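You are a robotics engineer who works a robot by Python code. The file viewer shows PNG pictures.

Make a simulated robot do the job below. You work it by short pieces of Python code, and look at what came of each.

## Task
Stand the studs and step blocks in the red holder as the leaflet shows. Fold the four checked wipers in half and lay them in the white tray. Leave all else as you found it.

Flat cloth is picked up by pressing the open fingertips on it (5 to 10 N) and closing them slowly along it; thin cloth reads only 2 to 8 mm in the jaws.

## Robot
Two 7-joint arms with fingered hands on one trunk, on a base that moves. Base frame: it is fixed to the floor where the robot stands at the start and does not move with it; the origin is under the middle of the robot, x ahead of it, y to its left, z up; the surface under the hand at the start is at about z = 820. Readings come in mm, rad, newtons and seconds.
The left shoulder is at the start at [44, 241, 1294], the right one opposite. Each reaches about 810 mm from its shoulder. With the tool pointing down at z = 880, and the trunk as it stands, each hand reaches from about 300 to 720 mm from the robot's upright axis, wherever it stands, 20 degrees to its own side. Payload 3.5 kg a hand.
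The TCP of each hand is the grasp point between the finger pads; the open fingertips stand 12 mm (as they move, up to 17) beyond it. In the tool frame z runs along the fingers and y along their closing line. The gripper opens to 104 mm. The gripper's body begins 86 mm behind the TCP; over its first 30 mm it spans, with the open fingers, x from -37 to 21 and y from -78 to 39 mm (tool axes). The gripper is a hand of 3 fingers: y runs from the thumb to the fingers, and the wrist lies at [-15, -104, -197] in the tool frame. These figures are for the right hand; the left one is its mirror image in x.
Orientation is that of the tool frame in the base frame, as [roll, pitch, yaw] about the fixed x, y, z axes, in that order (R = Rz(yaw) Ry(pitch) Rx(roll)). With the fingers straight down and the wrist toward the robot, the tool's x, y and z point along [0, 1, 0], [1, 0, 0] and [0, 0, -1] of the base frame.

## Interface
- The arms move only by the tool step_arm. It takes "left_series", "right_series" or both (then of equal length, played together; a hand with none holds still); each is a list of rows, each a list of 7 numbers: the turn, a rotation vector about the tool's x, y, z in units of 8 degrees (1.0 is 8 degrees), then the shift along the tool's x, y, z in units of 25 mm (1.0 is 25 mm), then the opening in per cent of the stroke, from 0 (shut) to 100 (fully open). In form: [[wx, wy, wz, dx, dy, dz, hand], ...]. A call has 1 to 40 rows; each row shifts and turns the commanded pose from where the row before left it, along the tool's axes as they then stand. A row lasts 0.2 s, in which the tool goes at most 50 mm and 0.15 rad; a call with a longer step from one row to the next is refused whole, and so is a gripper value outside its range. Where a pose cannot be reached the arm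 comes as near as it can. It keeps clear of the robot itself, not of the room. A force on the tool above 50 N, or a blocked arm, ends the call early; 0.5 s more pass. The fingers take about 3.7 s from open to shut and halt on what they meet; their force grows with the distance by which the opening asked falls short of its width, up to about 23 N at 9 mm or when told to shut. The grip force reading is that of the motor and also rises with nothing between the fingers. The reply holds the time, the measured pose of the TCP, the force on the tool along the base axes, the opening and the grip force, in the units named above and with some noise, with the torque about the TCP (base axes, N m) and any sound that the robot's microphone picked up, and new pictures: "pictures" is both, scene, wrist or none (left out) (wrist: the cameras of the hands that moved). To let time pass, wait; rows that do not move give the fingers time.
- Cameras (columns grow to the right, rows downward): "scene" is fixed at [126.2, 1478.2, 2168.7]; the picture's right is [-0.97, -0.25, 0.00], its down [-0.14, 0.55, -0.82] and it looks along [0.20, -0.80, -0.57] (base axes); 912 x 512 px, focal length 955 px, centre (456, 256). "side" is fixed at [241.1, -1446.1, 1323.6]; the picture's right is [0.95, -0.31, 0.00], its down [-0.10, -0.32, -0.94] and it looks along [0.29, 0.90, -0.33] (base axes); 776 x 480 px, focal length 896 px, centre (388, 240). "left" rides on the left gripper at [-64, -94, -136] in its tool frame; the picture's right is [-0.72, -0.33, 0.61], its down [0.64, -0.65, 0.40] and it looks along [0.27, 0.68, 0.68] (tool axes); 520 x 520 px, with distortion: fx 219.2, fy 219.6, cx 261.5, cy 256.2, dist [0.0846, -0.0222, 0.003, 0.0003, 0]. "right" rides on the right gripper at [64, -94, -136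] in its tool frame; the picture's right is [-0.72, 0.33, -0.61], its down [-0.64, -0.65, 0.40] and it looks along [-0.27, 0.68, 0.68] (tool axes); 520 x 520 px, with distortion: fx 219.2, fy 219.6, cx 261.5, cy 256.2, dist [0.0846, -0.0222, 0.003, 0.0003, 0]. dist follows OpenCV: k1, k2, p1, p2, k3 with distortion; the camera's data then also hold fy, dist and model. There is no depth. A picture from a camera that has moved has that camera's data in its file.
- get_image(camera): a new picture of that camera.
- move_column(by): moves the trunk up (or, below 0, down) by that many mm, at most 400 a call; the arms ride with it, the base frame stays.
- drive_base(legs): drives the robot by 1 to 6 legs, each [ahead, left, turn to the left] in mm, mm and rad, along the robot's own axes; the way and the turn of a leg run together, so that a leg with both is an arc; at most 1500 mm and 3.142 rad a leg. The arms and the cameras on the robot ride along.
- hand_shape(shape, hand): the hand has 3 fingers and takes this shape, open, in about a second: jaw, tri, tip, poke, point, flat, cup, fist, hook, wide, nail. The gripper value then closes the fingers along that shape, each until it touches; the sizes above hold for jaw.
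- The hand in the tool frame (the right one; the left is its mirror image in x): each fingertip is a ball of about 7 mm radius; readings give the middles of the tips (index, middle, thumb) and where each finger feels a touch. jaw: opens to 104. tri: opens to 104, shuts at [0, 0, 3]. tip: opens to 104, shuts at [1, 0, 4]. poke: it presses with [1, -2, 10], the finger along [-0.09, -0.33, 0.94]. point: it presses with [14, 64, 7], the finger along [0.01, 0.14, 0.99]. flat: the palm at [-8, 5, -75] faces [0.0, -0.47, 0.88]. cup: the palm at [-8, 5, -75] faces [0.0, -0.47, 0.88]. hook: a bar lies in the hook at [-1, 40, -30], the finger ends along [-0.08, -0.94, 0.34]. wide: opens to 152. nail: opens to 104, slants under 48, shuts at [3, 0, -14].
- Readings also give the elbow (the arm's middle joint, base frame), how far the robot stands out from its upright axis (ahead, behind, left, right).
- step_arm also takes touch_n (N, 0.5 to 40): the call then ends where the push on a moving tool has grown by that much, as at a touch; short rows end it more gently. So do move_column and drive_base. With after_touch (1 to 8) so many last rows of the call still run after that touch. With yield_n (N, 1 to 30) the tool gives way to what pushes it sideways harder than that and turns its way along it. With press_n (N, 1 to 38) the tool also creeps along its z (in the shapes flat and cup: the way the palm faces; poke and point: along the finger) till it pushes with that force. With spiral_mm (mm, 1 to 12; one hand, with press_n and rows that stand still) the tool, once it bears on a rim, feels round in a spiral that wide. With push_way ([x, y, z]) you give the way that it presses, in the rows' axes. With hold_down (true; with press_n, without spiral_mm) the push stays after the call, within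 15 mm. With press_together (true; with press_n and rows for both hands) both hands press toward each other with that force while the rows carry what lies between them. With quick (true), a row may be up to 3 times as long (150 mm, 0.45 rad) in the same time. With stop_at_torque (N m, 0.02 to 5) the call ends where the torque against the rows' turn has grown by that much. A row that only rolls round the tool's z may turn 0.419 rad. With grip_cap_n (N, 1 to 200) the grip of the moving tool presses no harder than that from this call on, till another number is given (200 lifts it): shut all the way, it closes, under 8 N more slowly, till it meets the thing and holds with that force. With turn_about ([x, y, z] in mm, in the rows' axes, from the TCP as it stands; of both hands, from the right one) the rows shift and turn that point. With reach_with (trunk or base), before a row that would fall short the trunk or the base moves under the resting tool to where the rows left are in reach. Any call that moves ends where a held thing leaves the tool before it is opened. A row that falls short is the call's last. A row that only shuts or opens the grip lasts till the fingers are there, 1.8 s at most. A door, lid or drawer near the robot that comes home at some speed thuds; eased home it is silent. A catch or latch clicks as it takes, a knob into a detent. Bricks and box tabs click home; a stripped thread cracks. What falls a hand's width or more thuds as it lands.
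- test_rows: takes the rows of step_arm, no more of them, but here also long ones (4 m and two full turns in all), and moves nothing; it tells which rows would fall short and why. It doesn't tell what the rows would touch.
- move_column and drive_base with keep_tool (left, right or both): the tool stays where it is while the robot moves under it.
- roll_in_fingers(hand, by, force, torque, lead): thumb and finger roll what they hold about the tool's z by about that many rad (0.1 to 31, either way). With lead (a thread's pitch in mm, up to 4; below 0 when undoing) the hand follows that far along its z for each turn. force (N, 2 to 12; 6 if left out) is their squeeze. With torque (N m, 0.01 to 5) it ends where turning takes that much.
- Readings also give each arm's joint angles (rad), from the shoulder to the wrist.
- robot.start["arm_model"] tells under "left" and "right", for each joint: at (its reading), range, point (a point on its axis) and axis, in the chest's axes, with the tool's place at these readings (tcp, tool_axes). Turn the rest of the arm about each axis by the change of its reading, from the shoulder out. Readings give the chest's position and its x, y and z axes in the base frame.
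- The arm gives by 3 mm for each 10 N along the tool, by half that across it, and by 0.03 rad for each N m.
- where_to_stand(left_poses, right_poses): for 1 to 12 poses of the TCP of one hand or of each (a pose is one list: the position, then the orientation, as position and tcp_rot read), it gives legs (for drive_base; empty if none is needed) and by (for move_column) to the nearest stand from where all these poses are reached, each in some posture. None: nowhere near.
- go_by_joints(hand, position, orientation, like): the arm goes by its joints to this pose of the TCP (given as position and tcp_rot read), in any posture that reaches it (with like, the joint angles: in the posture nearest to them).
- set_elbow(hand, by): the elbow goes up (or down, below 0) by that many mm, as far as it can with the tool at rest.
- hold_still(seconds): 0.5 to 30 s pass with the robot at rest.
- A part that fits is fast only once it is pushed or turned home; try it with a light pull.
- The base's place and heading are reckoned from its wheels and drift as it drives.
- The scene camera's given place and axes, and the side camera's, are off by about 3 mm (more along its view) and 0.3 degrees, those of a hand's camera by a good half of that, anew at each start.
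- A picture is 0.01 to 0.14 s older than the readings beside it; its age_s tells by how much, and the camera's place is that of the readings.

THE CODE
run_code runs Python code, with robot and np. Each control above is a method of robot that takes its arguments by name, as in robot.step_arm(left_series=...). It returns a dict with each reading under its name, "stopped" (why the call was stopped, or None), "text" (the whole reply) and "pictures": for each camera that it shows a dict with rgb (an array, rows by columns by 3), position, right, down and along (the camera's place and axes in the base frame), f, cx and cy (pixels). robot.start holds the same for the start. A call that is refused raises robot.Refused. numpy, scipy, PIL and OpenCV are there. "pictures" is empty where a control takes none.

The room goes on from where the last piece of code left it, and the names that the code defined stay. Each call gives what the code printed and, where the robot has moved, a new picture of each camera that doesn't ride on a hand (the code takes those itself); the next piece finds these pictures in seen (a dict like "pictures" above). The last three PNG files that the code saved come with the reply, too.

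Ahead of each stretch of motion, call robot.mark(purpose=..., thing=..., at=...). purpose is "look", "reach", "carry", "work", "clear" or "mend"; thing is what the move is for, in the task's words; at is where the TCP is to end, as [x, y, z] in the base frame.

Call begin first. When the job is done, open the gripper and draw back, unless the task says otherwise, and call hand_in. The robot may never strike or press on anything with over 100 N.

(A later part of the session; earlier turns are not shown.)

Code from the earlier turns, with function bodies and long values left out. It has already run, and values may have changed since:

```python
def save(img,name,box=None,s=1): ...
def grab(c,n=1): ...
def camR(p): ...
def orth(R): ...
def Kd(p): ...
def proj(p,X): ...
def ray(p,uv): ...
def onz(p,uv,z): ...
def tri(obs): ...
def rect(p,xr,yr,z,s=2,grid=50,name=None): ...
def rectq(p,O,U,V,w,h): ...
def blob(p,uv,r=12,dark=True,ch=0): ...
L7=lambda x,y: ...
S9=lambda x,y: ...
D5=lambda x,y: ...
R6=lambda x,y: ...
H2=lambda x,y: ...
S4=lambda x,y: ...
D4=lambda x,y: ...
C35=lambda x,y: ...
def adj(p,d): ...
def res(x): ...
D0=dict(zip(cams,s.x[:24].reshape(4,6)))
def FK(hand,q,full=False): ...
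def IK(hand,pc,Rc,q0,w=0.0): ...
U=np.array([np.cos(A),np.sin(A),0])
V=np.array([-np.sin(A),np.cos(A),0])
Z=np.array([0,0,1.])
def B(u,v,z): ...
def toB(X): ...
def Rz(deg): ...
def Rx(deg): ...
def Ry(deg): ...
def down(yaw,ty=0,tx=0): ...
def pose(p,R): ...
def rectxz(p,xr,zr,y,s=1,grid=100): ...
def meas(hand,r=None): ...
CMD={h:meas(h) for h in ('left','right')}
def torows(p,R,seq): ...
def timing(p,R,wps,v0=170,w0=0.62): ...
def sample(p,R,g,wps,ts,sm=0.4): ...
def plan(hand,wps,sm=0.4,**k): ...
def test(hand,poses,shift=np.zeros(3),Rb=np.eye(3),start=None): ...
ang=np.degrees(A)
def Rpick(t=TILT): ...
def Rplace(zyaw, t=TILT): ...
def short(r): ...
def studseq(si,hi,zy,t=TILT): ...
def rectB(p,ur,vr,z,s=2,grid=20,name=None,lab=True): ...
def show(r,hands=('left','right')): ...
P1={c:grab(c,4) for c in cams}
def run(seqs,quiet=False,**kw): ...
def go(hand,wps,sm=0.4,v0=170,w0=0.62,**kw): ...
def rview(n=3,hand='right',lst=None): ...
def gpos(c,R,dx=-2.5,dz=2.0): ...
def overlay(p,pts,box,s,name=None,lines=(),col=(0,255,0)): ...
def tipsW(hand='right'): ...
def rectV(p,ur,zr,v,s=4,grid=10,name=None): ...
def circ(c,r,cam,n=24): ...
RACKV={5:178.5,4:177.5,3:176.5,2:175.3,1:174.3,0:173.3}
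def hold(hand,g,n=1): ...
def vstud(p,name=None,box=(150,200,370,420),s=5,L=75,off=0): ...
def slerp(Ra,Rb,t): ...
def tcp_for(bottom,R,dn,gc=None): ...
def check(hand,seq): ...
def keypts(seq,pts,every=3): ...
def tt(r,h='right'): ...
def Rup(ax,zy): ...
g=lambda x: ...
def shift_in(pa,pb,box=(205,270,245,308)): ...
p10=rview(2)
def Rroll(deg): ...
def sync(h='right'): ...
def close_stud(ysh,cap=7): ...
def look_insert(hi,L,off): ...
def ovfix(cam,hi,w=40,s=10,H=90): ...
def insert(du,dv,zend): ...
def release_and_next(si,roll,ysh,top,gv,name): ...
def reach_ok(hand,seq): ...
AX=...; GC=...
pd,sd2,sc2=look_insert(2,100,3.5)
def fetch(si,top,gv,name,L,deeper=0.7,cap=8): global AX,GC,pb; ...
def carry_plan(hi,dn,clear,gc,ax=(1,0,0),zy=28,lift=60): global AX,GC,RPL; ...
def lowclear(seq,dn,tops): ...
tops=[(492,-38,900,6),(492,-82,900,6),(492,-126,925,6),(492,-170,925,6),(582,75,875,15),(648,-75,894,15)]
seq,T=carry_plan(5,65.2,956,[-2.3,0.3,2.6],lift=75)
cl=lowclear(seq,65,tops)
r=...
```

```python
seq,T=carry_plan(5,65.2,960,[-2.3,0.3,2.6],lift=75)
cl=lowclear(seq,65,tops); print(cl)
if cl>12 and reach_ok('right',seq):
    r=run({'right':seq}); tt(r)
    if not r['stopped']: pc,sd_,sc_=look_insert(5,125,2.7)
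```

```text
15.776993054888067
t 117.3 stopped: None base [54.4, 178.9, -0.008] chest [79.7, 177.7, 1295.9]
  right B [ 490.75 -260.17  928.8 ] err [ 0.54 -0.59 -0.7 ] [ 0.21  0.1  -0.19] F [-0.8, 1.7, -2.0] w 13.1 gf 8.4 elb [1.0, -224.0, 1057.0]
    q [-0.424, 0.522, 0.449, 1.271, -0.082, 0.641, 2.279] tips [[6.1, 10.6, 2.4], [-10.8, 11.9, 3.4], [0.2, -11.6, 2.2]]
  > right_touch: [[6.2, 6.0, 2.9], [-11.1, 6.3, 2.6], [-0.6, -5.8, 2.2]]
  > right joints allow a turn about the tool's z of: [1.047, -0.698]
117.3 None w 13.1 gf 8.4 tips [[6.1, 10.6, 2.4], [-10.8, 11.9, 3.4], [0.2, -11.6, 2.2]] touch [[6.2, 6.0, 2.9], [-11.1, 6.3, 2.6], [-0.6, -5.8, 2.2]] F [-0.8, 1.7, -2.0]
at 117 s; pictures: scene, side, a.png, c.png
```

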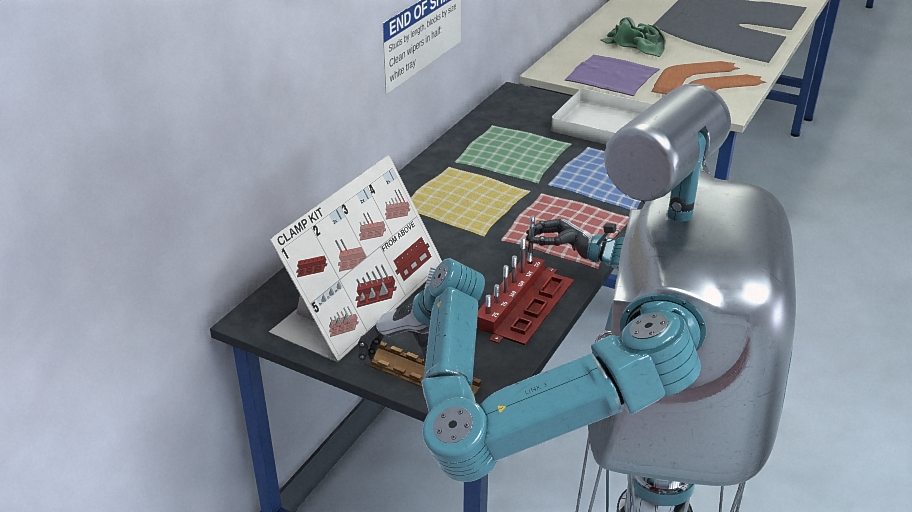

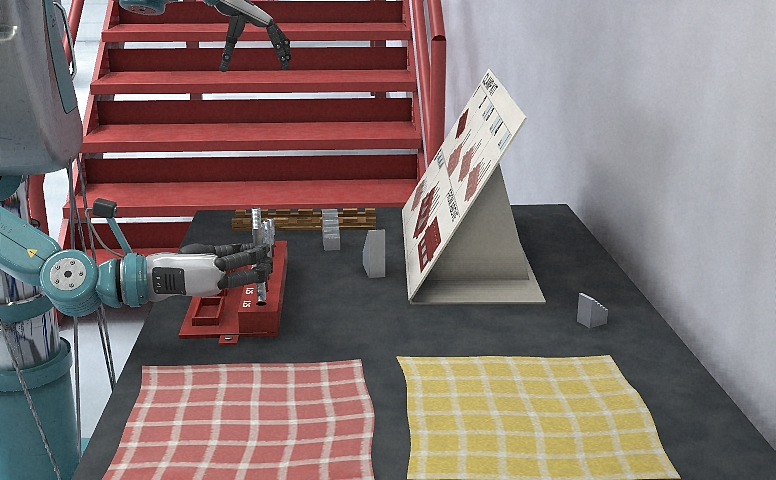

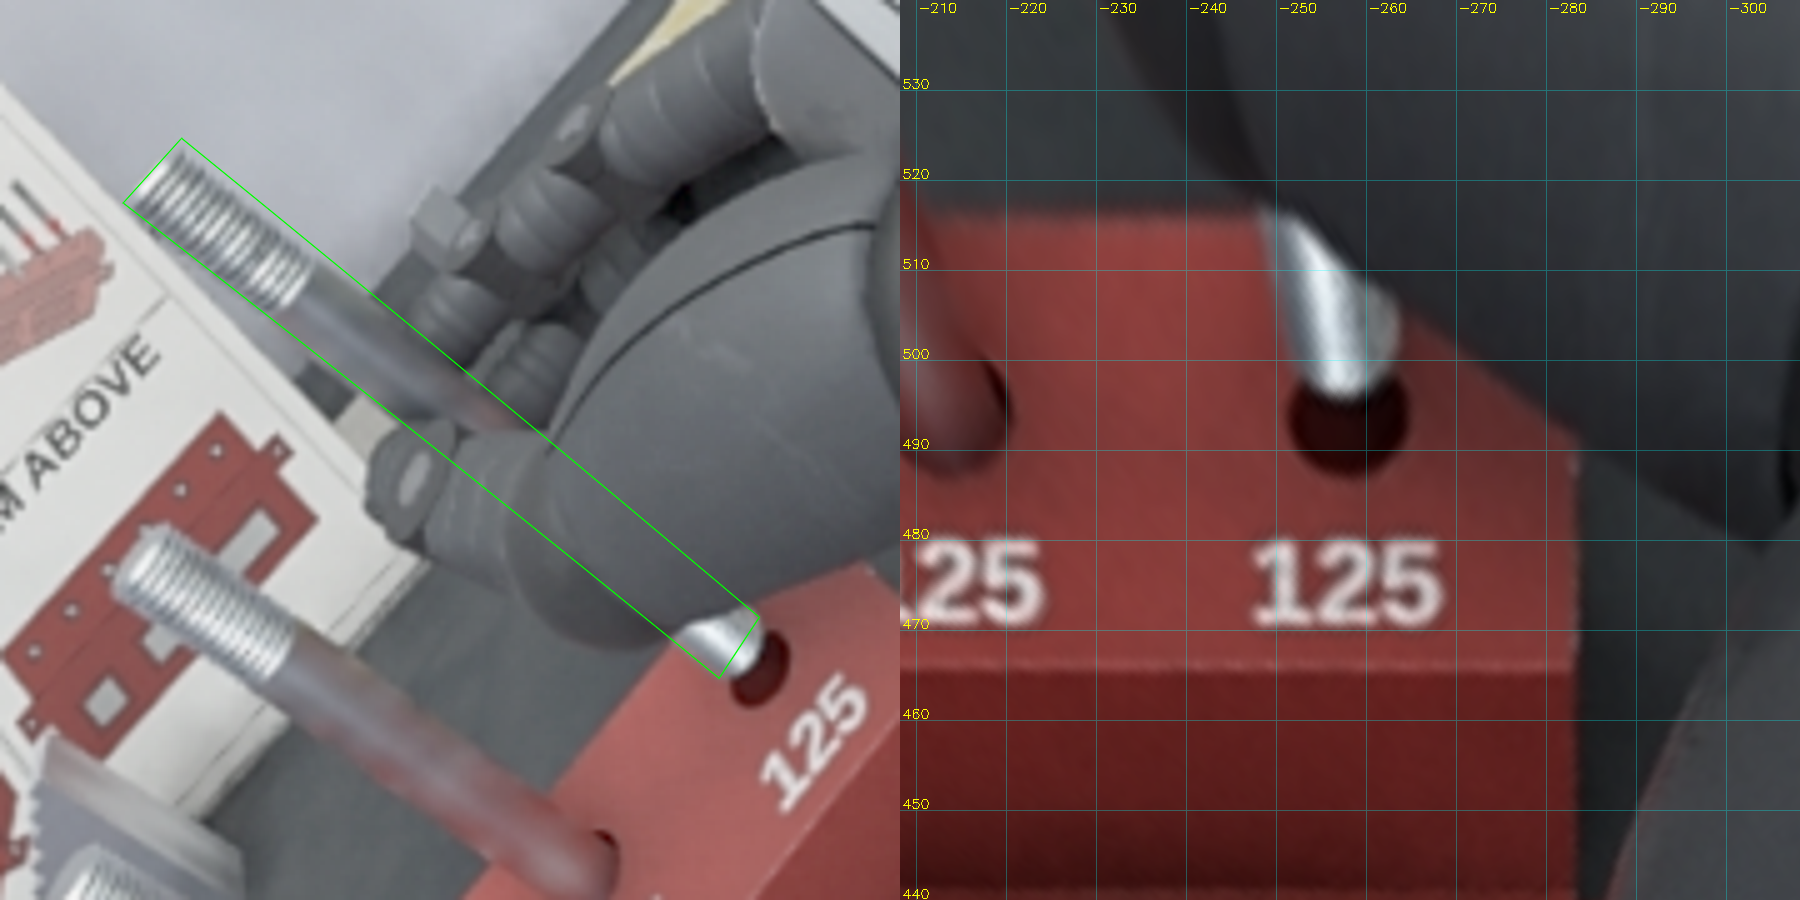

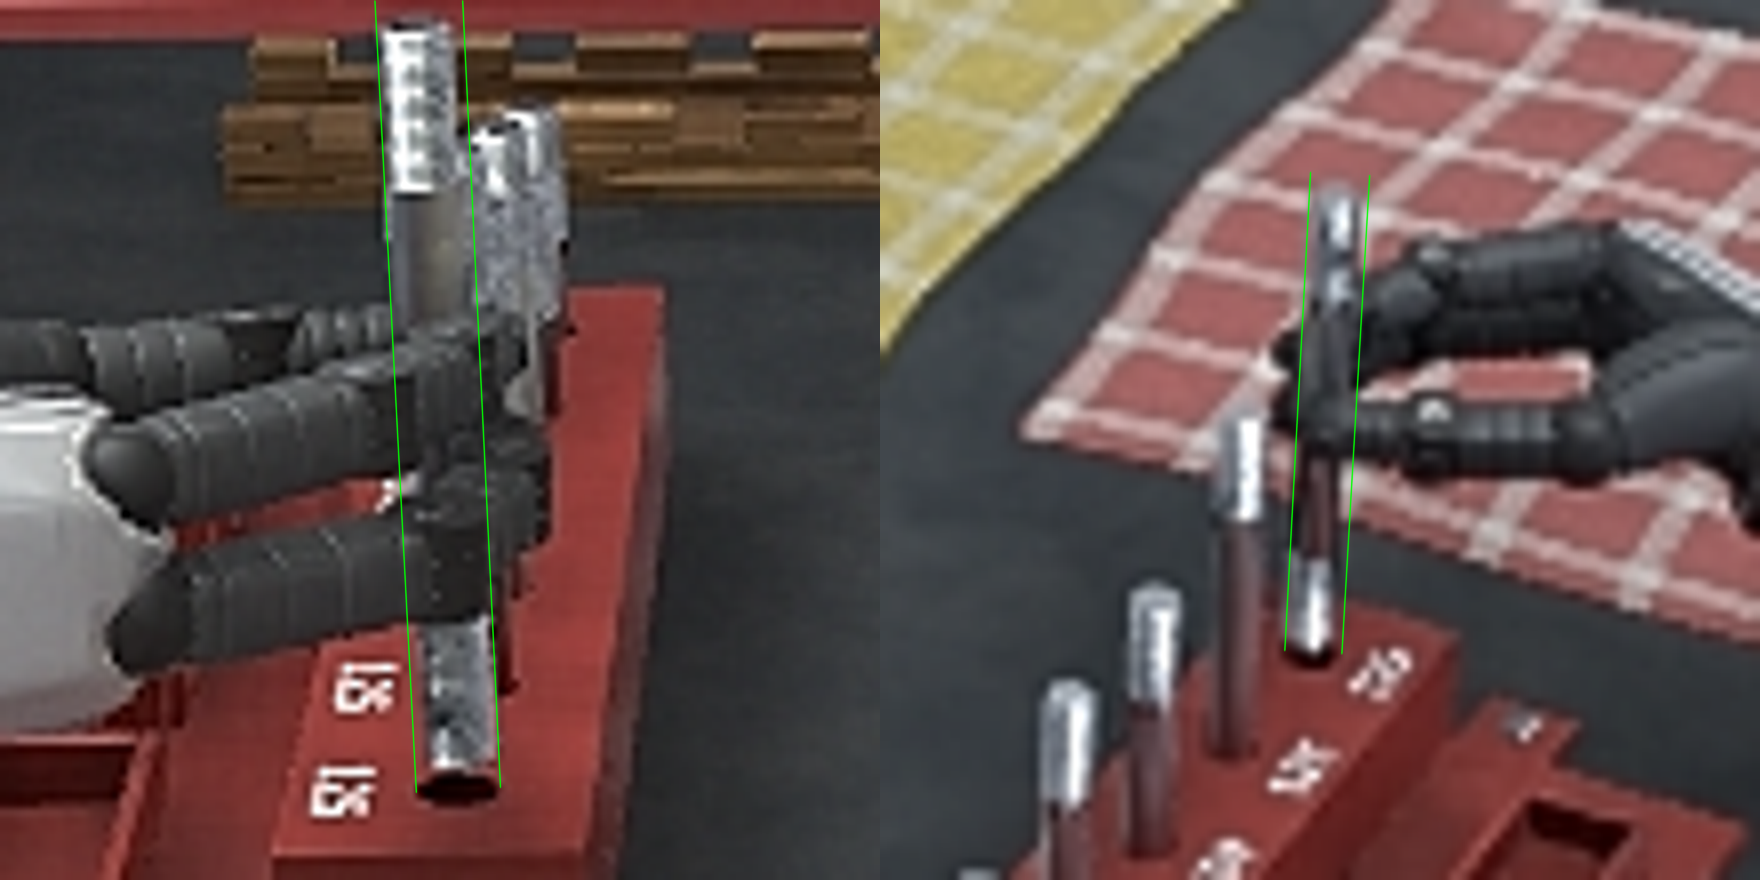

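```python
r=insert(-1.2,0.4,895)
imgs=[]
for p in (P1['right'],p10,pd,pc):
    imgs.append(rectB(adj(p,D0['right']),(390,450),(-290,0),836.5,5,10))
save(np.vstack(imgs),'a.png')
```

```text
t 119.9 stopped: None base [54.4, 178.9, -0.008] chest [79.7, 177.7, 1295.9]
  right B [ 489.7  -260.13  895.6 ] err [ 0.6  -0.98 -0.1 ] [ 0.21 -0.   -0.22] F [-0.9, 2.1, -2.2] w 13.1 gf 7.9 elb [24.0, -220.1, 1047.0]
    q [-0.33, 0.51, 0.401, 1.086, -0.091, 0.752, 2.238] tips [[6.1, 10.6, 2.4], [-10.8, 11.9, 3.4], [0.2, -11.6, 2.2]]
  > right_touch: [[6.3, 5.4, 2.7], [-9.7, 5.6, 2.7], [0.5, -6.3, 2.5]]
  > right joints allow a turn about the tool's z of: [1.047, -0.524]
119.9 None w 13.1 gf 7.9 tips [[6.1, 10.6, 2.4], [-10.8, 11.9, 3.4], [0.2, -11.6, 2.2]] touch [[6.3, 5.4, 2.7], [-9.7, 5.6, 2.7], [0.5, -6.3, 2.5]] F [-0.9, 2.1, -2.2]
at 120 s; pictures: scene, side, a.png
```

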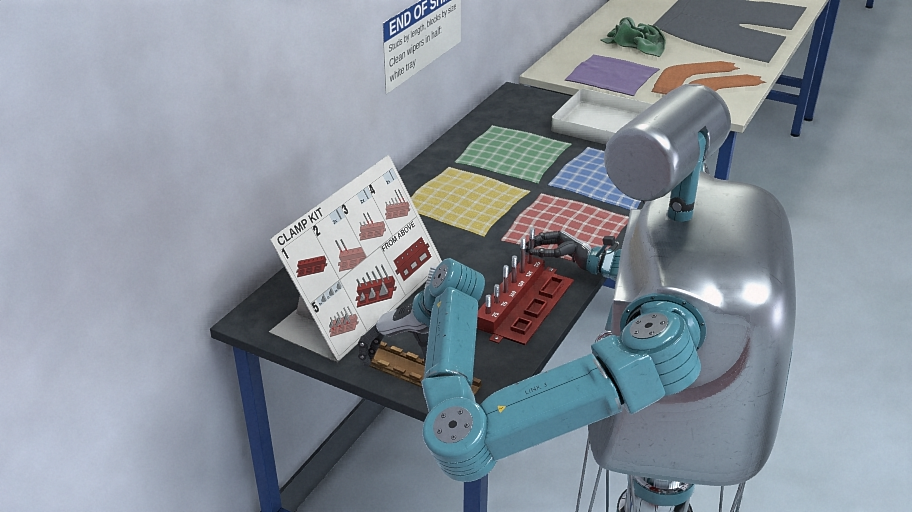

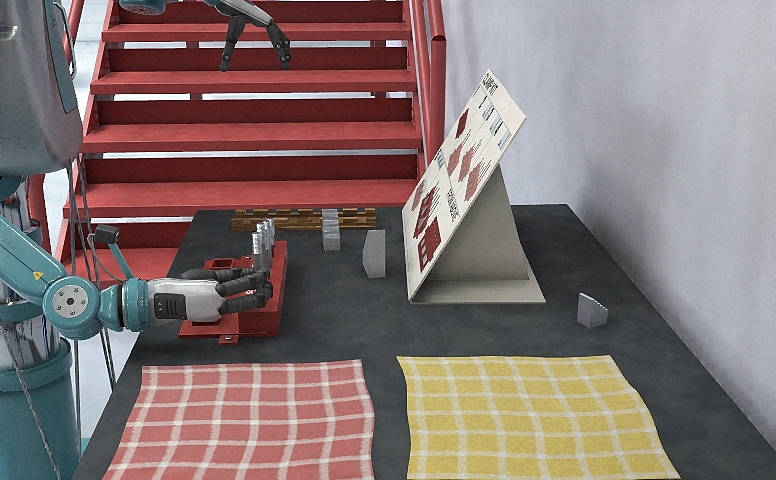

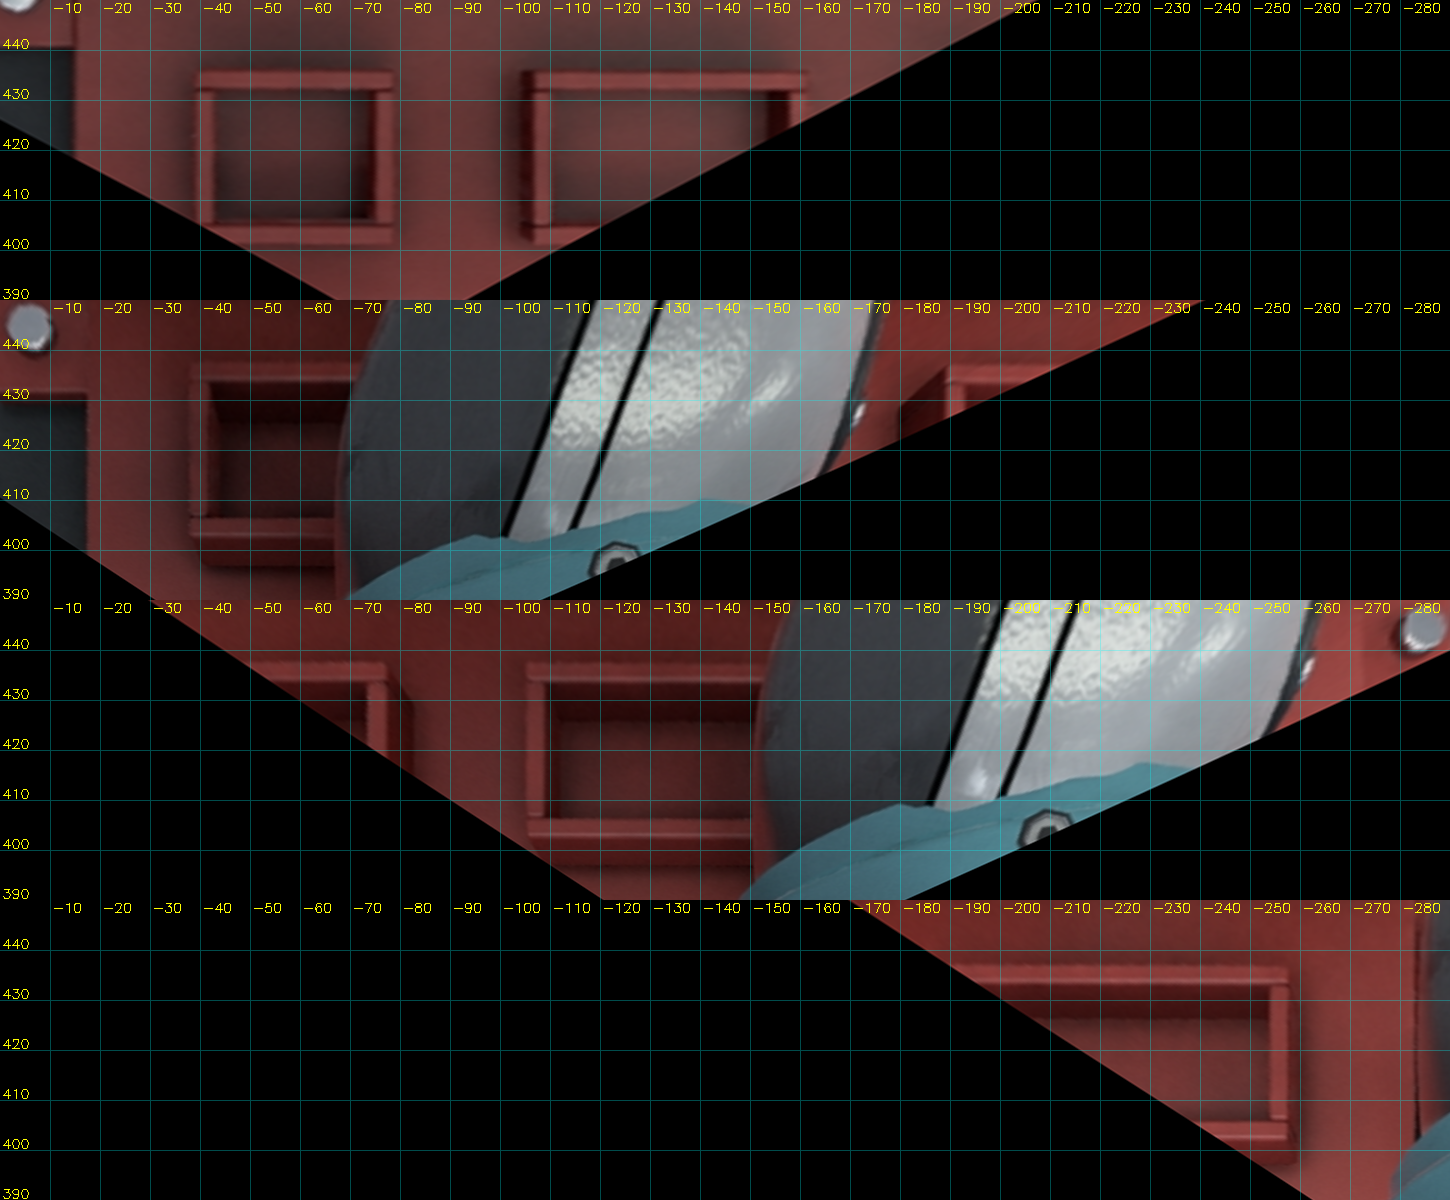

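```python
sync(); p_,R_=CMD['right']
robot.mark(purpose='clear',thing='stud in the holder',at=list(map(float,p_-R_[:,2]*25+Z*20)))
r=run({'right':hold('right',21,1)},quiet=True); tt(r)
def blockpts(L,H,c,psi,z0=820.):   # c: (u,v) of the footprint's middle; psi: 0 = low end toward +v
    d=Rz(psi)@V; n=Rz(psi)@U; C=B(c[0],c[1],z0); T_=12.5; st=L/round(L/5)
    P_={}
    for k,s_ in (('n',-1),('f',1)):
        P_['l'+k+'B']=C+d*L/2+n*s_*T_; P_['l'+k+'T']=C+d*L/2+n*s_*T_+Z*20
        P_['t'+k+'B']=C-d*L/2+n*s_*T_; P_['t'+k+'T']=C-d*L/2+n*s_*T_+Z*H
        P_['s'+k+'T']=C-d*(L/2-st)+n*s_*T_+Z*H
    return P_
def blocklines(P_):
    e=[('lnB','tnB'),('lfB','tfB'),('lnB','lfB'),('tnB','tfB'),('lnB','lnT'),('lfB','lfT'),('tnB','tnT'),('tfB','tfT'),('lnT','lfT'),('tnT','tfT'),('tnT','snT'),('tfT','sfT'),('lnT','snT'),('lfT','sfT')]
    return [[P_[a]+(P_[b]-P_[a])*t for t in np.linspace(0,1,6)] for a,b in e]
def vblock(p,P_,name=None,m=18,S=900,gam=0.65,extra=(),D=None):
    q=adj(p,D0['right'] if D is None else D); q['rgb']=(255*(p['rgb']/255.)**gam).astype(np.uint8)
    uv=proj(q,np.array(list(P_.values()))); c=(uv.min(0)+uv.max(0))/2; w=int((uv.max(0)-uv.min(0)).max()/2+m)
    box=(int(c[0])-w,int(c[1])-w,int(c[0])+w,int(c[1])+w); s_=S/(2*w); print('box',box,'scale',s_)
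    return overlay(q,[],box,s_,name,blocklines(P_)+list(extra))[:S-1,:S-1]
BIG=dict(c=(649.1,-56.3),psi=7.0)
RG=down(ang+7); gpB=B(*BIG['c'],850)-(Rz(7)@V)*6-RG@np.array([-2.3,0,3])
w1=p_-R_[:,2]*25+Z*15; w2=w1.copy(); w2[2]=990
T=gpB+Z*75
seq=plan('right',[(w1,R_,21,80),(w2,slerp(R_,RG,0.05),25,130),(0.45*w2+0.55*T+Z*35,slerp(R_,RG,0.7),41),(T+Z*15,RG,41),(T,RG,41,60)],0.4)
keypts(seq,[(0,0,0),(-11,55,-35),(-15,-71,-153),(-28,35,-85)],2)
robot.mark(purpose='reach',thing='large step block',at=list(map(float,gpB)))
if reach_ok('right',seq):
    r=run({'right':seq}); pB=rview(3)
    vblock(pB,blockpts(60,74,**BIG),'a.png')
    save(pB,'b.png',s=2)
```

```text
121.2 None w 22.7 gf 0.0 tips [[5.7, 16.9, 3.7], [-11.0, 17.2, 2.9], [-1.5, -17.7, 2.2]] touch None F [-0.9, 2.1, -0.9]
0 [ 487. -263.  898.] [ 499. -327.  887.] [ 326. -314.  883.] [ 448. -346.  870.]
2 [ 473. -275.  918.] [ 485. -340.  908.] [ 313. -328.  904.] [ 435. -359.  891.]
4 [ 471. -277.  966.] [ 484. -341.  958.] [ 312. -333.  957.] [ 434. -363.  943.]
6 [ 482. -264.  990.] [ 499. -327.  990.] [ 327. -330.  997.] [ 450. -354.  981.]
8 [ 503. -238.  990.] [ 527. -299. 1002.] [ 357. -316. 1024.] [ 480. -331. 1003.]
10 [ 524. -213.  990.] [ 555. -267. 1012.] [ 389. -295. 1052.] [ 512. -303. 1023.]
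12 [ 545. -188.  991.] [ 583. -233. 1020.] [ 424. -267. 1079.] [ 545. -269. 1042.]
14 [ 566. -161.  990.] [ 611. -196. 1024.] [ 461. -231. 1102.] [ 579. -230. 1056.]
16 [ 599. -121.  973.] [ 649. -143. 1010.] [ 510. -175. 1106.] [ 623. -173. 1051.]
18 [636. -77. 951.] [690. -86. 987.] [ 561. -110. 1100.] [ 670. -109. 1035.]
20 [650. -60. 931.] [705. -64. 966.] [ 581.  -84. 1084.] [ 688.  -83. 1016.]
21 [650. -60. 928.] [705. -64. 963.] [ 581.  -84. 1081.] [ 688.  -83. 1013.]
t 127.8 stopped: None base [54.4, 178.9, -0.008] chest [79.5, 177.8, 1296.8]
  right B [649.38 -59.85 928.6 ] err [-0.14  0.16  0.6 ] [ 0.09  0.17 -0.13] F [0.3, -0.4, -0.3] w 41.9 gf 0.0 elb [235.0, -280.0, 1133.0]
    q [0.653, 0.853, -0.609, 1.457, 0.695, -1.019, 0.497] tips [[5.4, 28.6, 4.5], [-10.9, 28.6, 3.9], [-0.8, -29.1, 2.9]]
  > right joints allow a turn about the tool's z of: [1.92, -1.222]
box (142, 258, 272, 388) scale 6.923076923076923
at 128 s; pictures: scene, side, a.png, b.png
```

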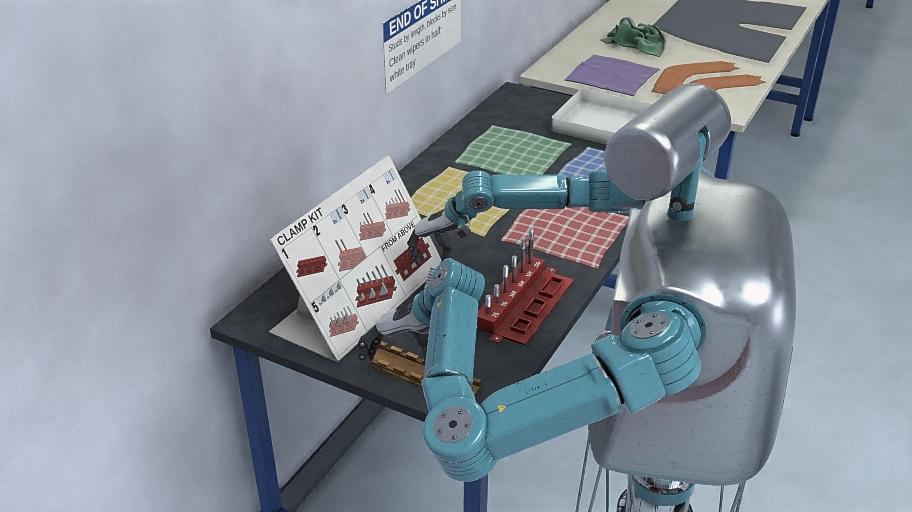

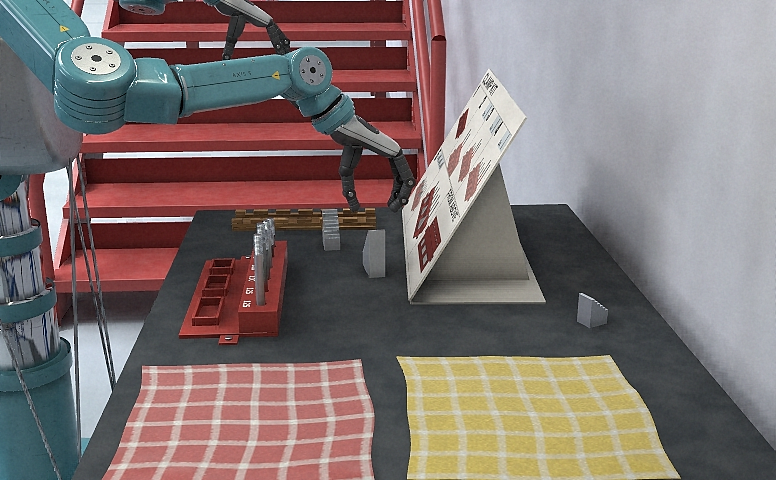

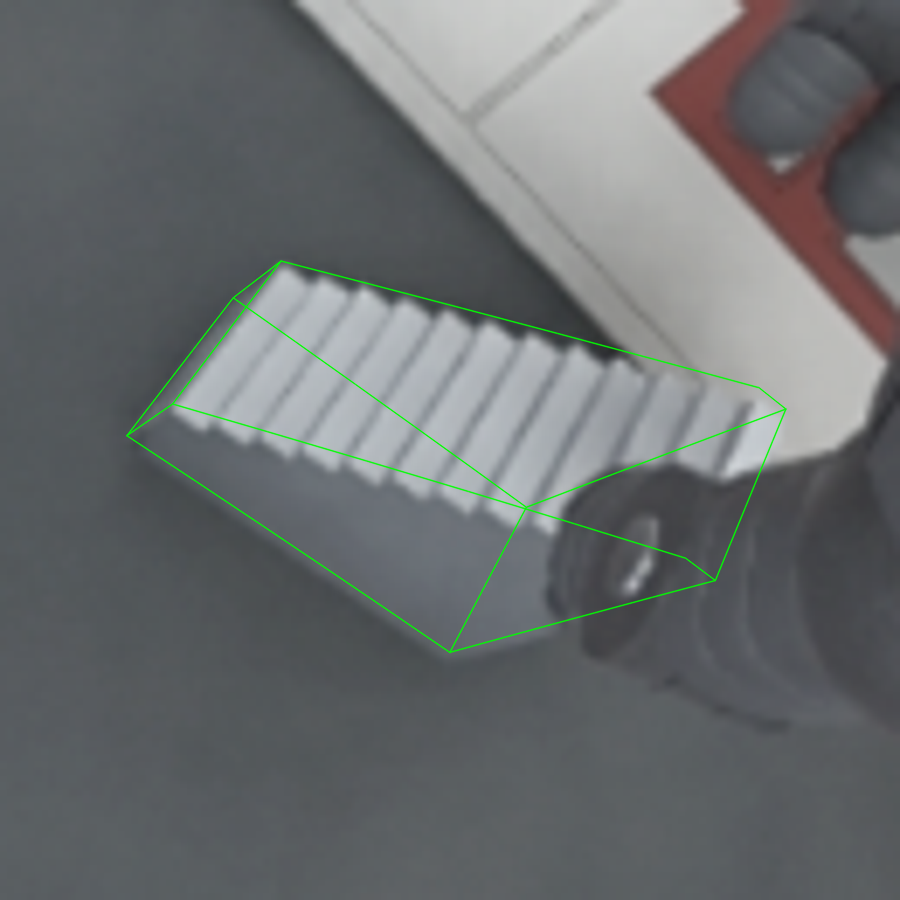

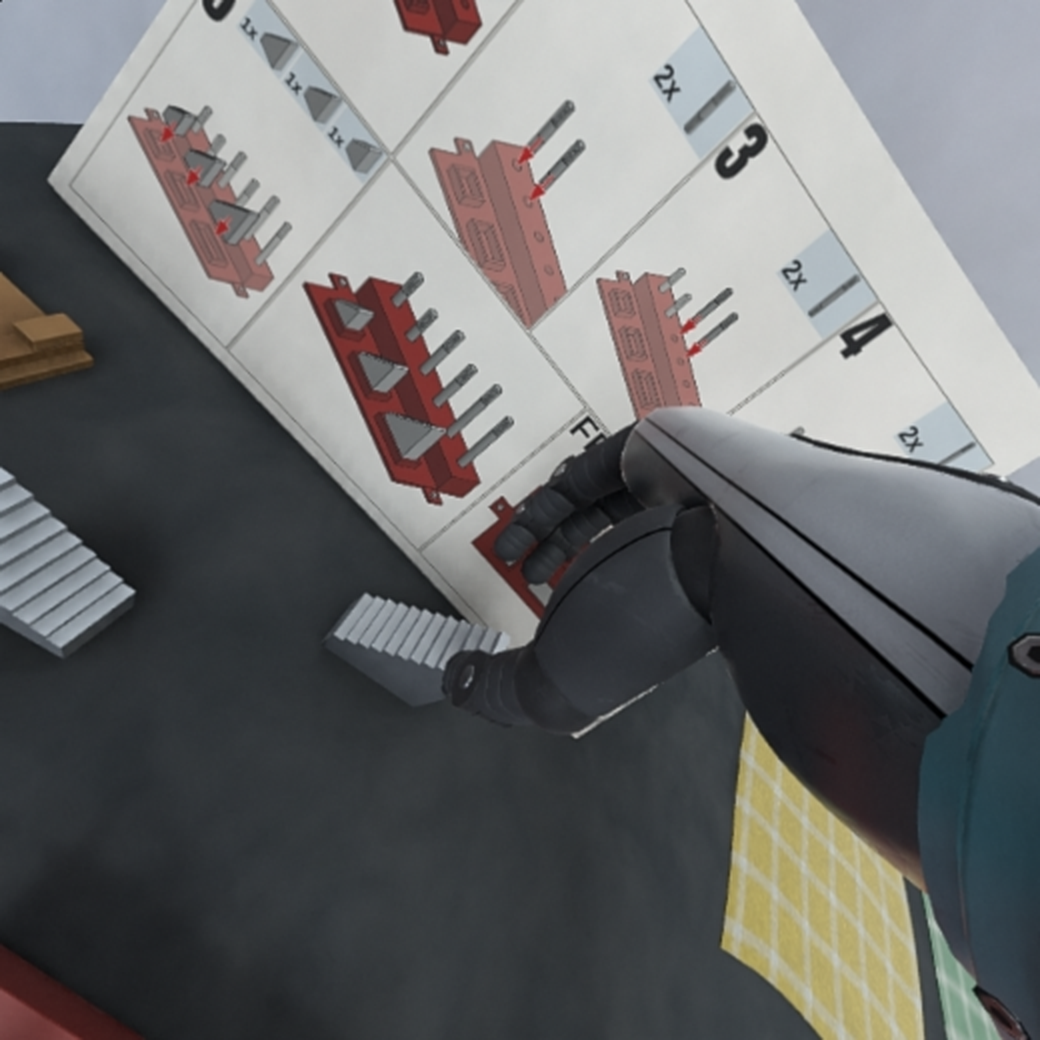

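```python
sync(); gp=gpB+B(0,-0.4,0)
r=go('right',[(gp+Z*25,RG,41,100),(gp,RG,41,50)],sm=0.4)
r=run({'right':hold('right',0,4)},quiet=True,grip_cap_n=20); tt(r)
pB2=rview(3); BIG=dict(c=(649.1,-56.7),psi=7.0)
vblock(pB2,blockpts(60,74,**BIG),'a.png')
```

```text
t 129.6 stopped: None base [54.4, 178.9, -0.008] chest [79.5, 177.8, 1296.8]
  right B [650.38 -60.94 853.5 ] err [ 0.66 -0.75  0.5 ] [-0.09 -0.23 -0.13] F [0.2, -0.1, 0.5] w 41.9 gf 0.0 elb [237.0, -256.0, 1107.0]
    q [0.6, 0.75, -0.641, 1.257, 0.623, -0.829, 0.457] tips [[5.4, 28.6, 4.5], [-10.9, 28.6, 3.9], [-0.8, -29.1, 2.9]]
  > right joints allow a turn about the tool's z of: [1.571, -1.047]
131.5 None w 18.9 gf 20.3 tips [[5.3, 16.1, 3.7], [-10.9, 16.0, 3.8], [0.4, -19.7, 2.7]] touch [[5.2, 10.7, 4.2], [-11.3, 10.3, 3.2], [-0.3, -13.9, 2.7]] F [0.1, 0.0, 0.2]
box (170, 223, 334, 387) scale 5.487804878048781
at 132 s; pictures: scene, side, a.png
```

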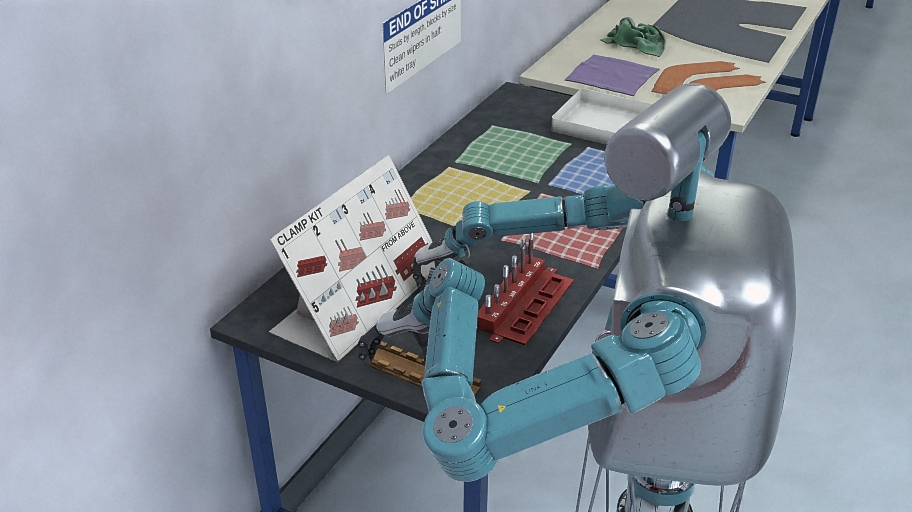

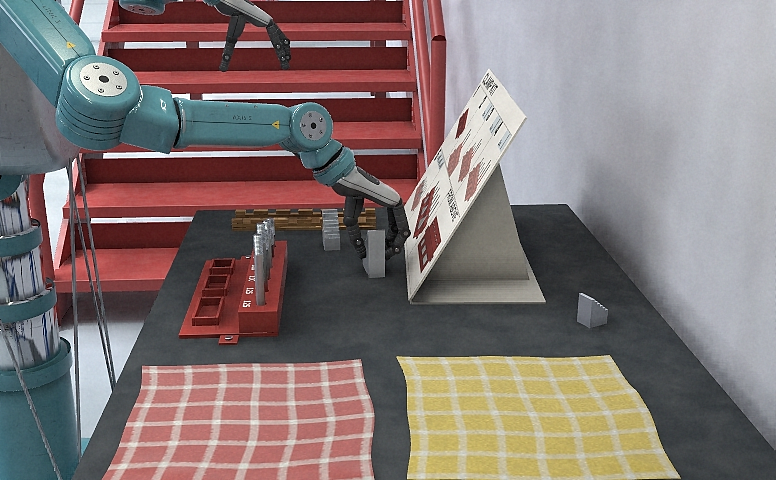

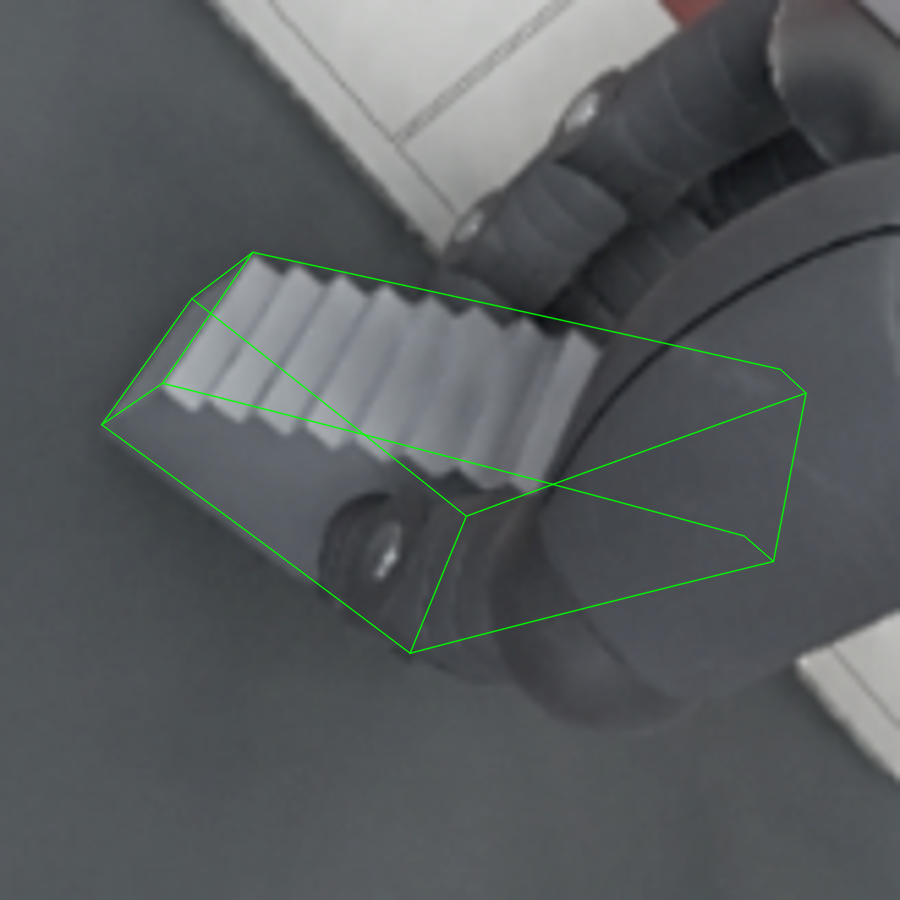

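```python
sync(); p_,R_=CMD['right']
BT={k:R_.T@(X-p_) for k,X in blockpts(60,74,(648.7,-56.9),7.0).items()}
def held(BT): 
    p,R=meas('right'); return {k:p+R@x for k,x in BT.items()}
def place_pose(BT,pc_,z,psi=0.):
    c=(BT['lnB']+BT['lfB']+BT['tnB']+BT['tfB'])/4; d=(BT['lnB']+BT['lfB']-BT['tnB']-BT['tfB']); d/=np.linalg.norm(d)
    up=BT['tnT']-BT['tnB']; up/=np.linalg.norm(up)
    dW=Rz(psi)@V; R=np.array([dW,np.cross(Z,dW),Z]).T@np.array([d,np.cross(up,d),up])
    return B(pc_[0],pc_[1],z)-R@c,R
PK={'s':(417.9,-58.0,32.2),'m':(417.9,-132.9,47.2),'b':(417.9,-223.3,62.2)}
def pocketlines(k,off=(0,0),z=837.5):
    u,v,L=PK[k]; u+=off[0]; v+=off[1]
    c=[B(u+a*13.6,v+b*L/2,z) for a,b in [(1,1),(1,-1),(-1,-1),(-1,1),(1,1)]]
    return [[c[i]+(c[i+1]-c[i])*t for t in np.linspace(0,1,6)] for i in range(4)]
T,RT=place_pose(BT,PK['b'],843)
w1=p_+Z*110; w2=0.6*p_+0.4*T; w2[2]=1003; w3=T.copy(); w3[2]=1003
seq=plan('right',[(p_+Z*15,R_,0,50),(w1,R_,0,150),(w2,slerp(R_,RT,0.5),0,150),(w3,RT,0,150),(T+Z*25,RT,0,130),(T,RT,0,50)],0.5)
keypts(seq,[(0,0,0),BT['lfB'],BT['tfB'],BT['tnB'],(-11,54,-35)],2)
robot.mark(purpose='carry',thing='large step block',at=list(map(float,T-Z*18)))
```

```text
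0 [650. -61. 855.] [657. -26. 822.] [665. -85. 822.] [640. -88. 822.] [705. -65. 891.]
2 [650. -61. 879.] [657. -26. 845.] [665. -85. 845.] [640. -88. 845.] [705. -65. 914.]
4 [650. -61. 932.] [657. -26. 899.] [664. -85. 899.] [640. -88. 899.] [705. -65. 967.]
6 [629. -76. 972.] [637. -41. 938.] [ 643. -101.  938.] [ 618. -103.  938.] [ 684.  -81. 1007.]
8 [ 585. -108.  991.] [594. -73. 958.] [ 599. -133.  958.] [ 574. -135.  958.] [ 640. -114. 1026.]
10 [ 539. -141. 1002.] [ 549. -106.  969.] [ 552. -166.  969.] [ 527. -167.  969.] [ 594. -149. 1038.]
12 [ 492. -175. 1003.] [ 503. -140.  970.] [ 505. -200.  970.] [ 480. -201.  970.] [ 547. -184. 1038.]
14 [ 446. -208. 1003.] [ 457. -174.  969.] [ 457. -234.  969.] [ 432. -234.  969.] [ 500. -218. 1038.]
16 [ 420. -227.  980.] [ 431. -193.  947.] [ 431. -253.  947.] [ 406. -253.  947.] [ 474. -238. 1015.]
18 [ 419. -228.  931.] [ 430. -193.  897.] [ 430. -253.  897.] [ 405. -253.  897.] [ 473. -238.  966.]
20 [ 419. -228.  894.] [ 430. -193.  861.] [ 430. -253.  861.] [ 405. -253.  861.] [ 473. -238.  929.]
22 [ 419. -228.  878.] [ 430. -193.  845.] [ 430. -253.  845.] [ 405. -253.  845.] [ 473. -238.  914.]
23 [ 419. -228.  876.] [ 430. -193.  843.] [ 430. -253.  843.] [ 405. -253.  843.] [ 473. -238.  912.]
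at 132 s; pictures: none, as the robot has not moved
```

```python
def look_block(BT,k,off=(0,0),zw=(820,900)):
    p=rview(3); sd_=adj(grab('side',3),D0['side']); sc_=adj(grab('scene',3),D0['scene'])
    a=vblock(p,held(BT),m=25,S=1000,extra=pocketlines(k,off))
    q=dict(p); q['rgb']=p['rgb']
    b=adj(p,D0['right']); b['rgb']=(255*(p['rgb']/255.)**0.65).astype(np.uint8)
    save(a,'a.png')
    u,v,L=PK[k]; c=B(u,v,855)
    def cr(cam,w,s):
        m=proj(cam,c).astype(int); return overlay(cam,[],(m[0]-w,m[1]-w,m[0]+w,m[1]+w),s)
    save(np.hstack([cr(sd_,45,10),cr(sc_,36,12.5)]),'c.png')
    return p,sd_,sc_
if reach_ok('right',seq):
    r=run({'right':seq}); tt(r)
    if not r['stopped']: pB3,sd_,sc_=look_block(BT,'b')
```

```text
t 136.6 stopped: None base [54.4, 178.9, -0.008] chest [79.6, 177.4, 1297.2]
  right B [ 418.5  -227.05  875.3 ] err [-0.25  0.56 -1.  ] [0.18 0.23 0.05] F [0.0, 0.3, -5.0] w 18.2 gf 19.5 elb [93.0, -366.0, 1303.0]
    q [0.648, 1.695, -1.574, 1.988, -0.122, -0.445, 1.89] tips [[6.3, 15.5, 4.2], [-11.3, 15.6, 4.3], [-1.4, -17.8, 2.7]]
  > right_touch: [[5.7, 10.6, 3.9], [-10.8, 12.3, 4.6], [0.2, -13.6, 2.9]]
  > right joints allow a turn about the tool's z of: [2.269, -5.411]
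136.6 None w 18.2 gf 19.5 tips [[6.3, 15.5, 4.2], [-11.3, 15.6, 4.3], [-1.4, -17.8, 2.7]] touch [[5.7, 10.6, 3.9], [-10.8, 12.3, 4.6], [0.2, -13.6, 2.9]] F [0.0, 0.3, -5.0]
box (163, 216, 341, 394) scale 5.617977528089888
at 137 s; pictures: scene, side, a.png, c.png
```

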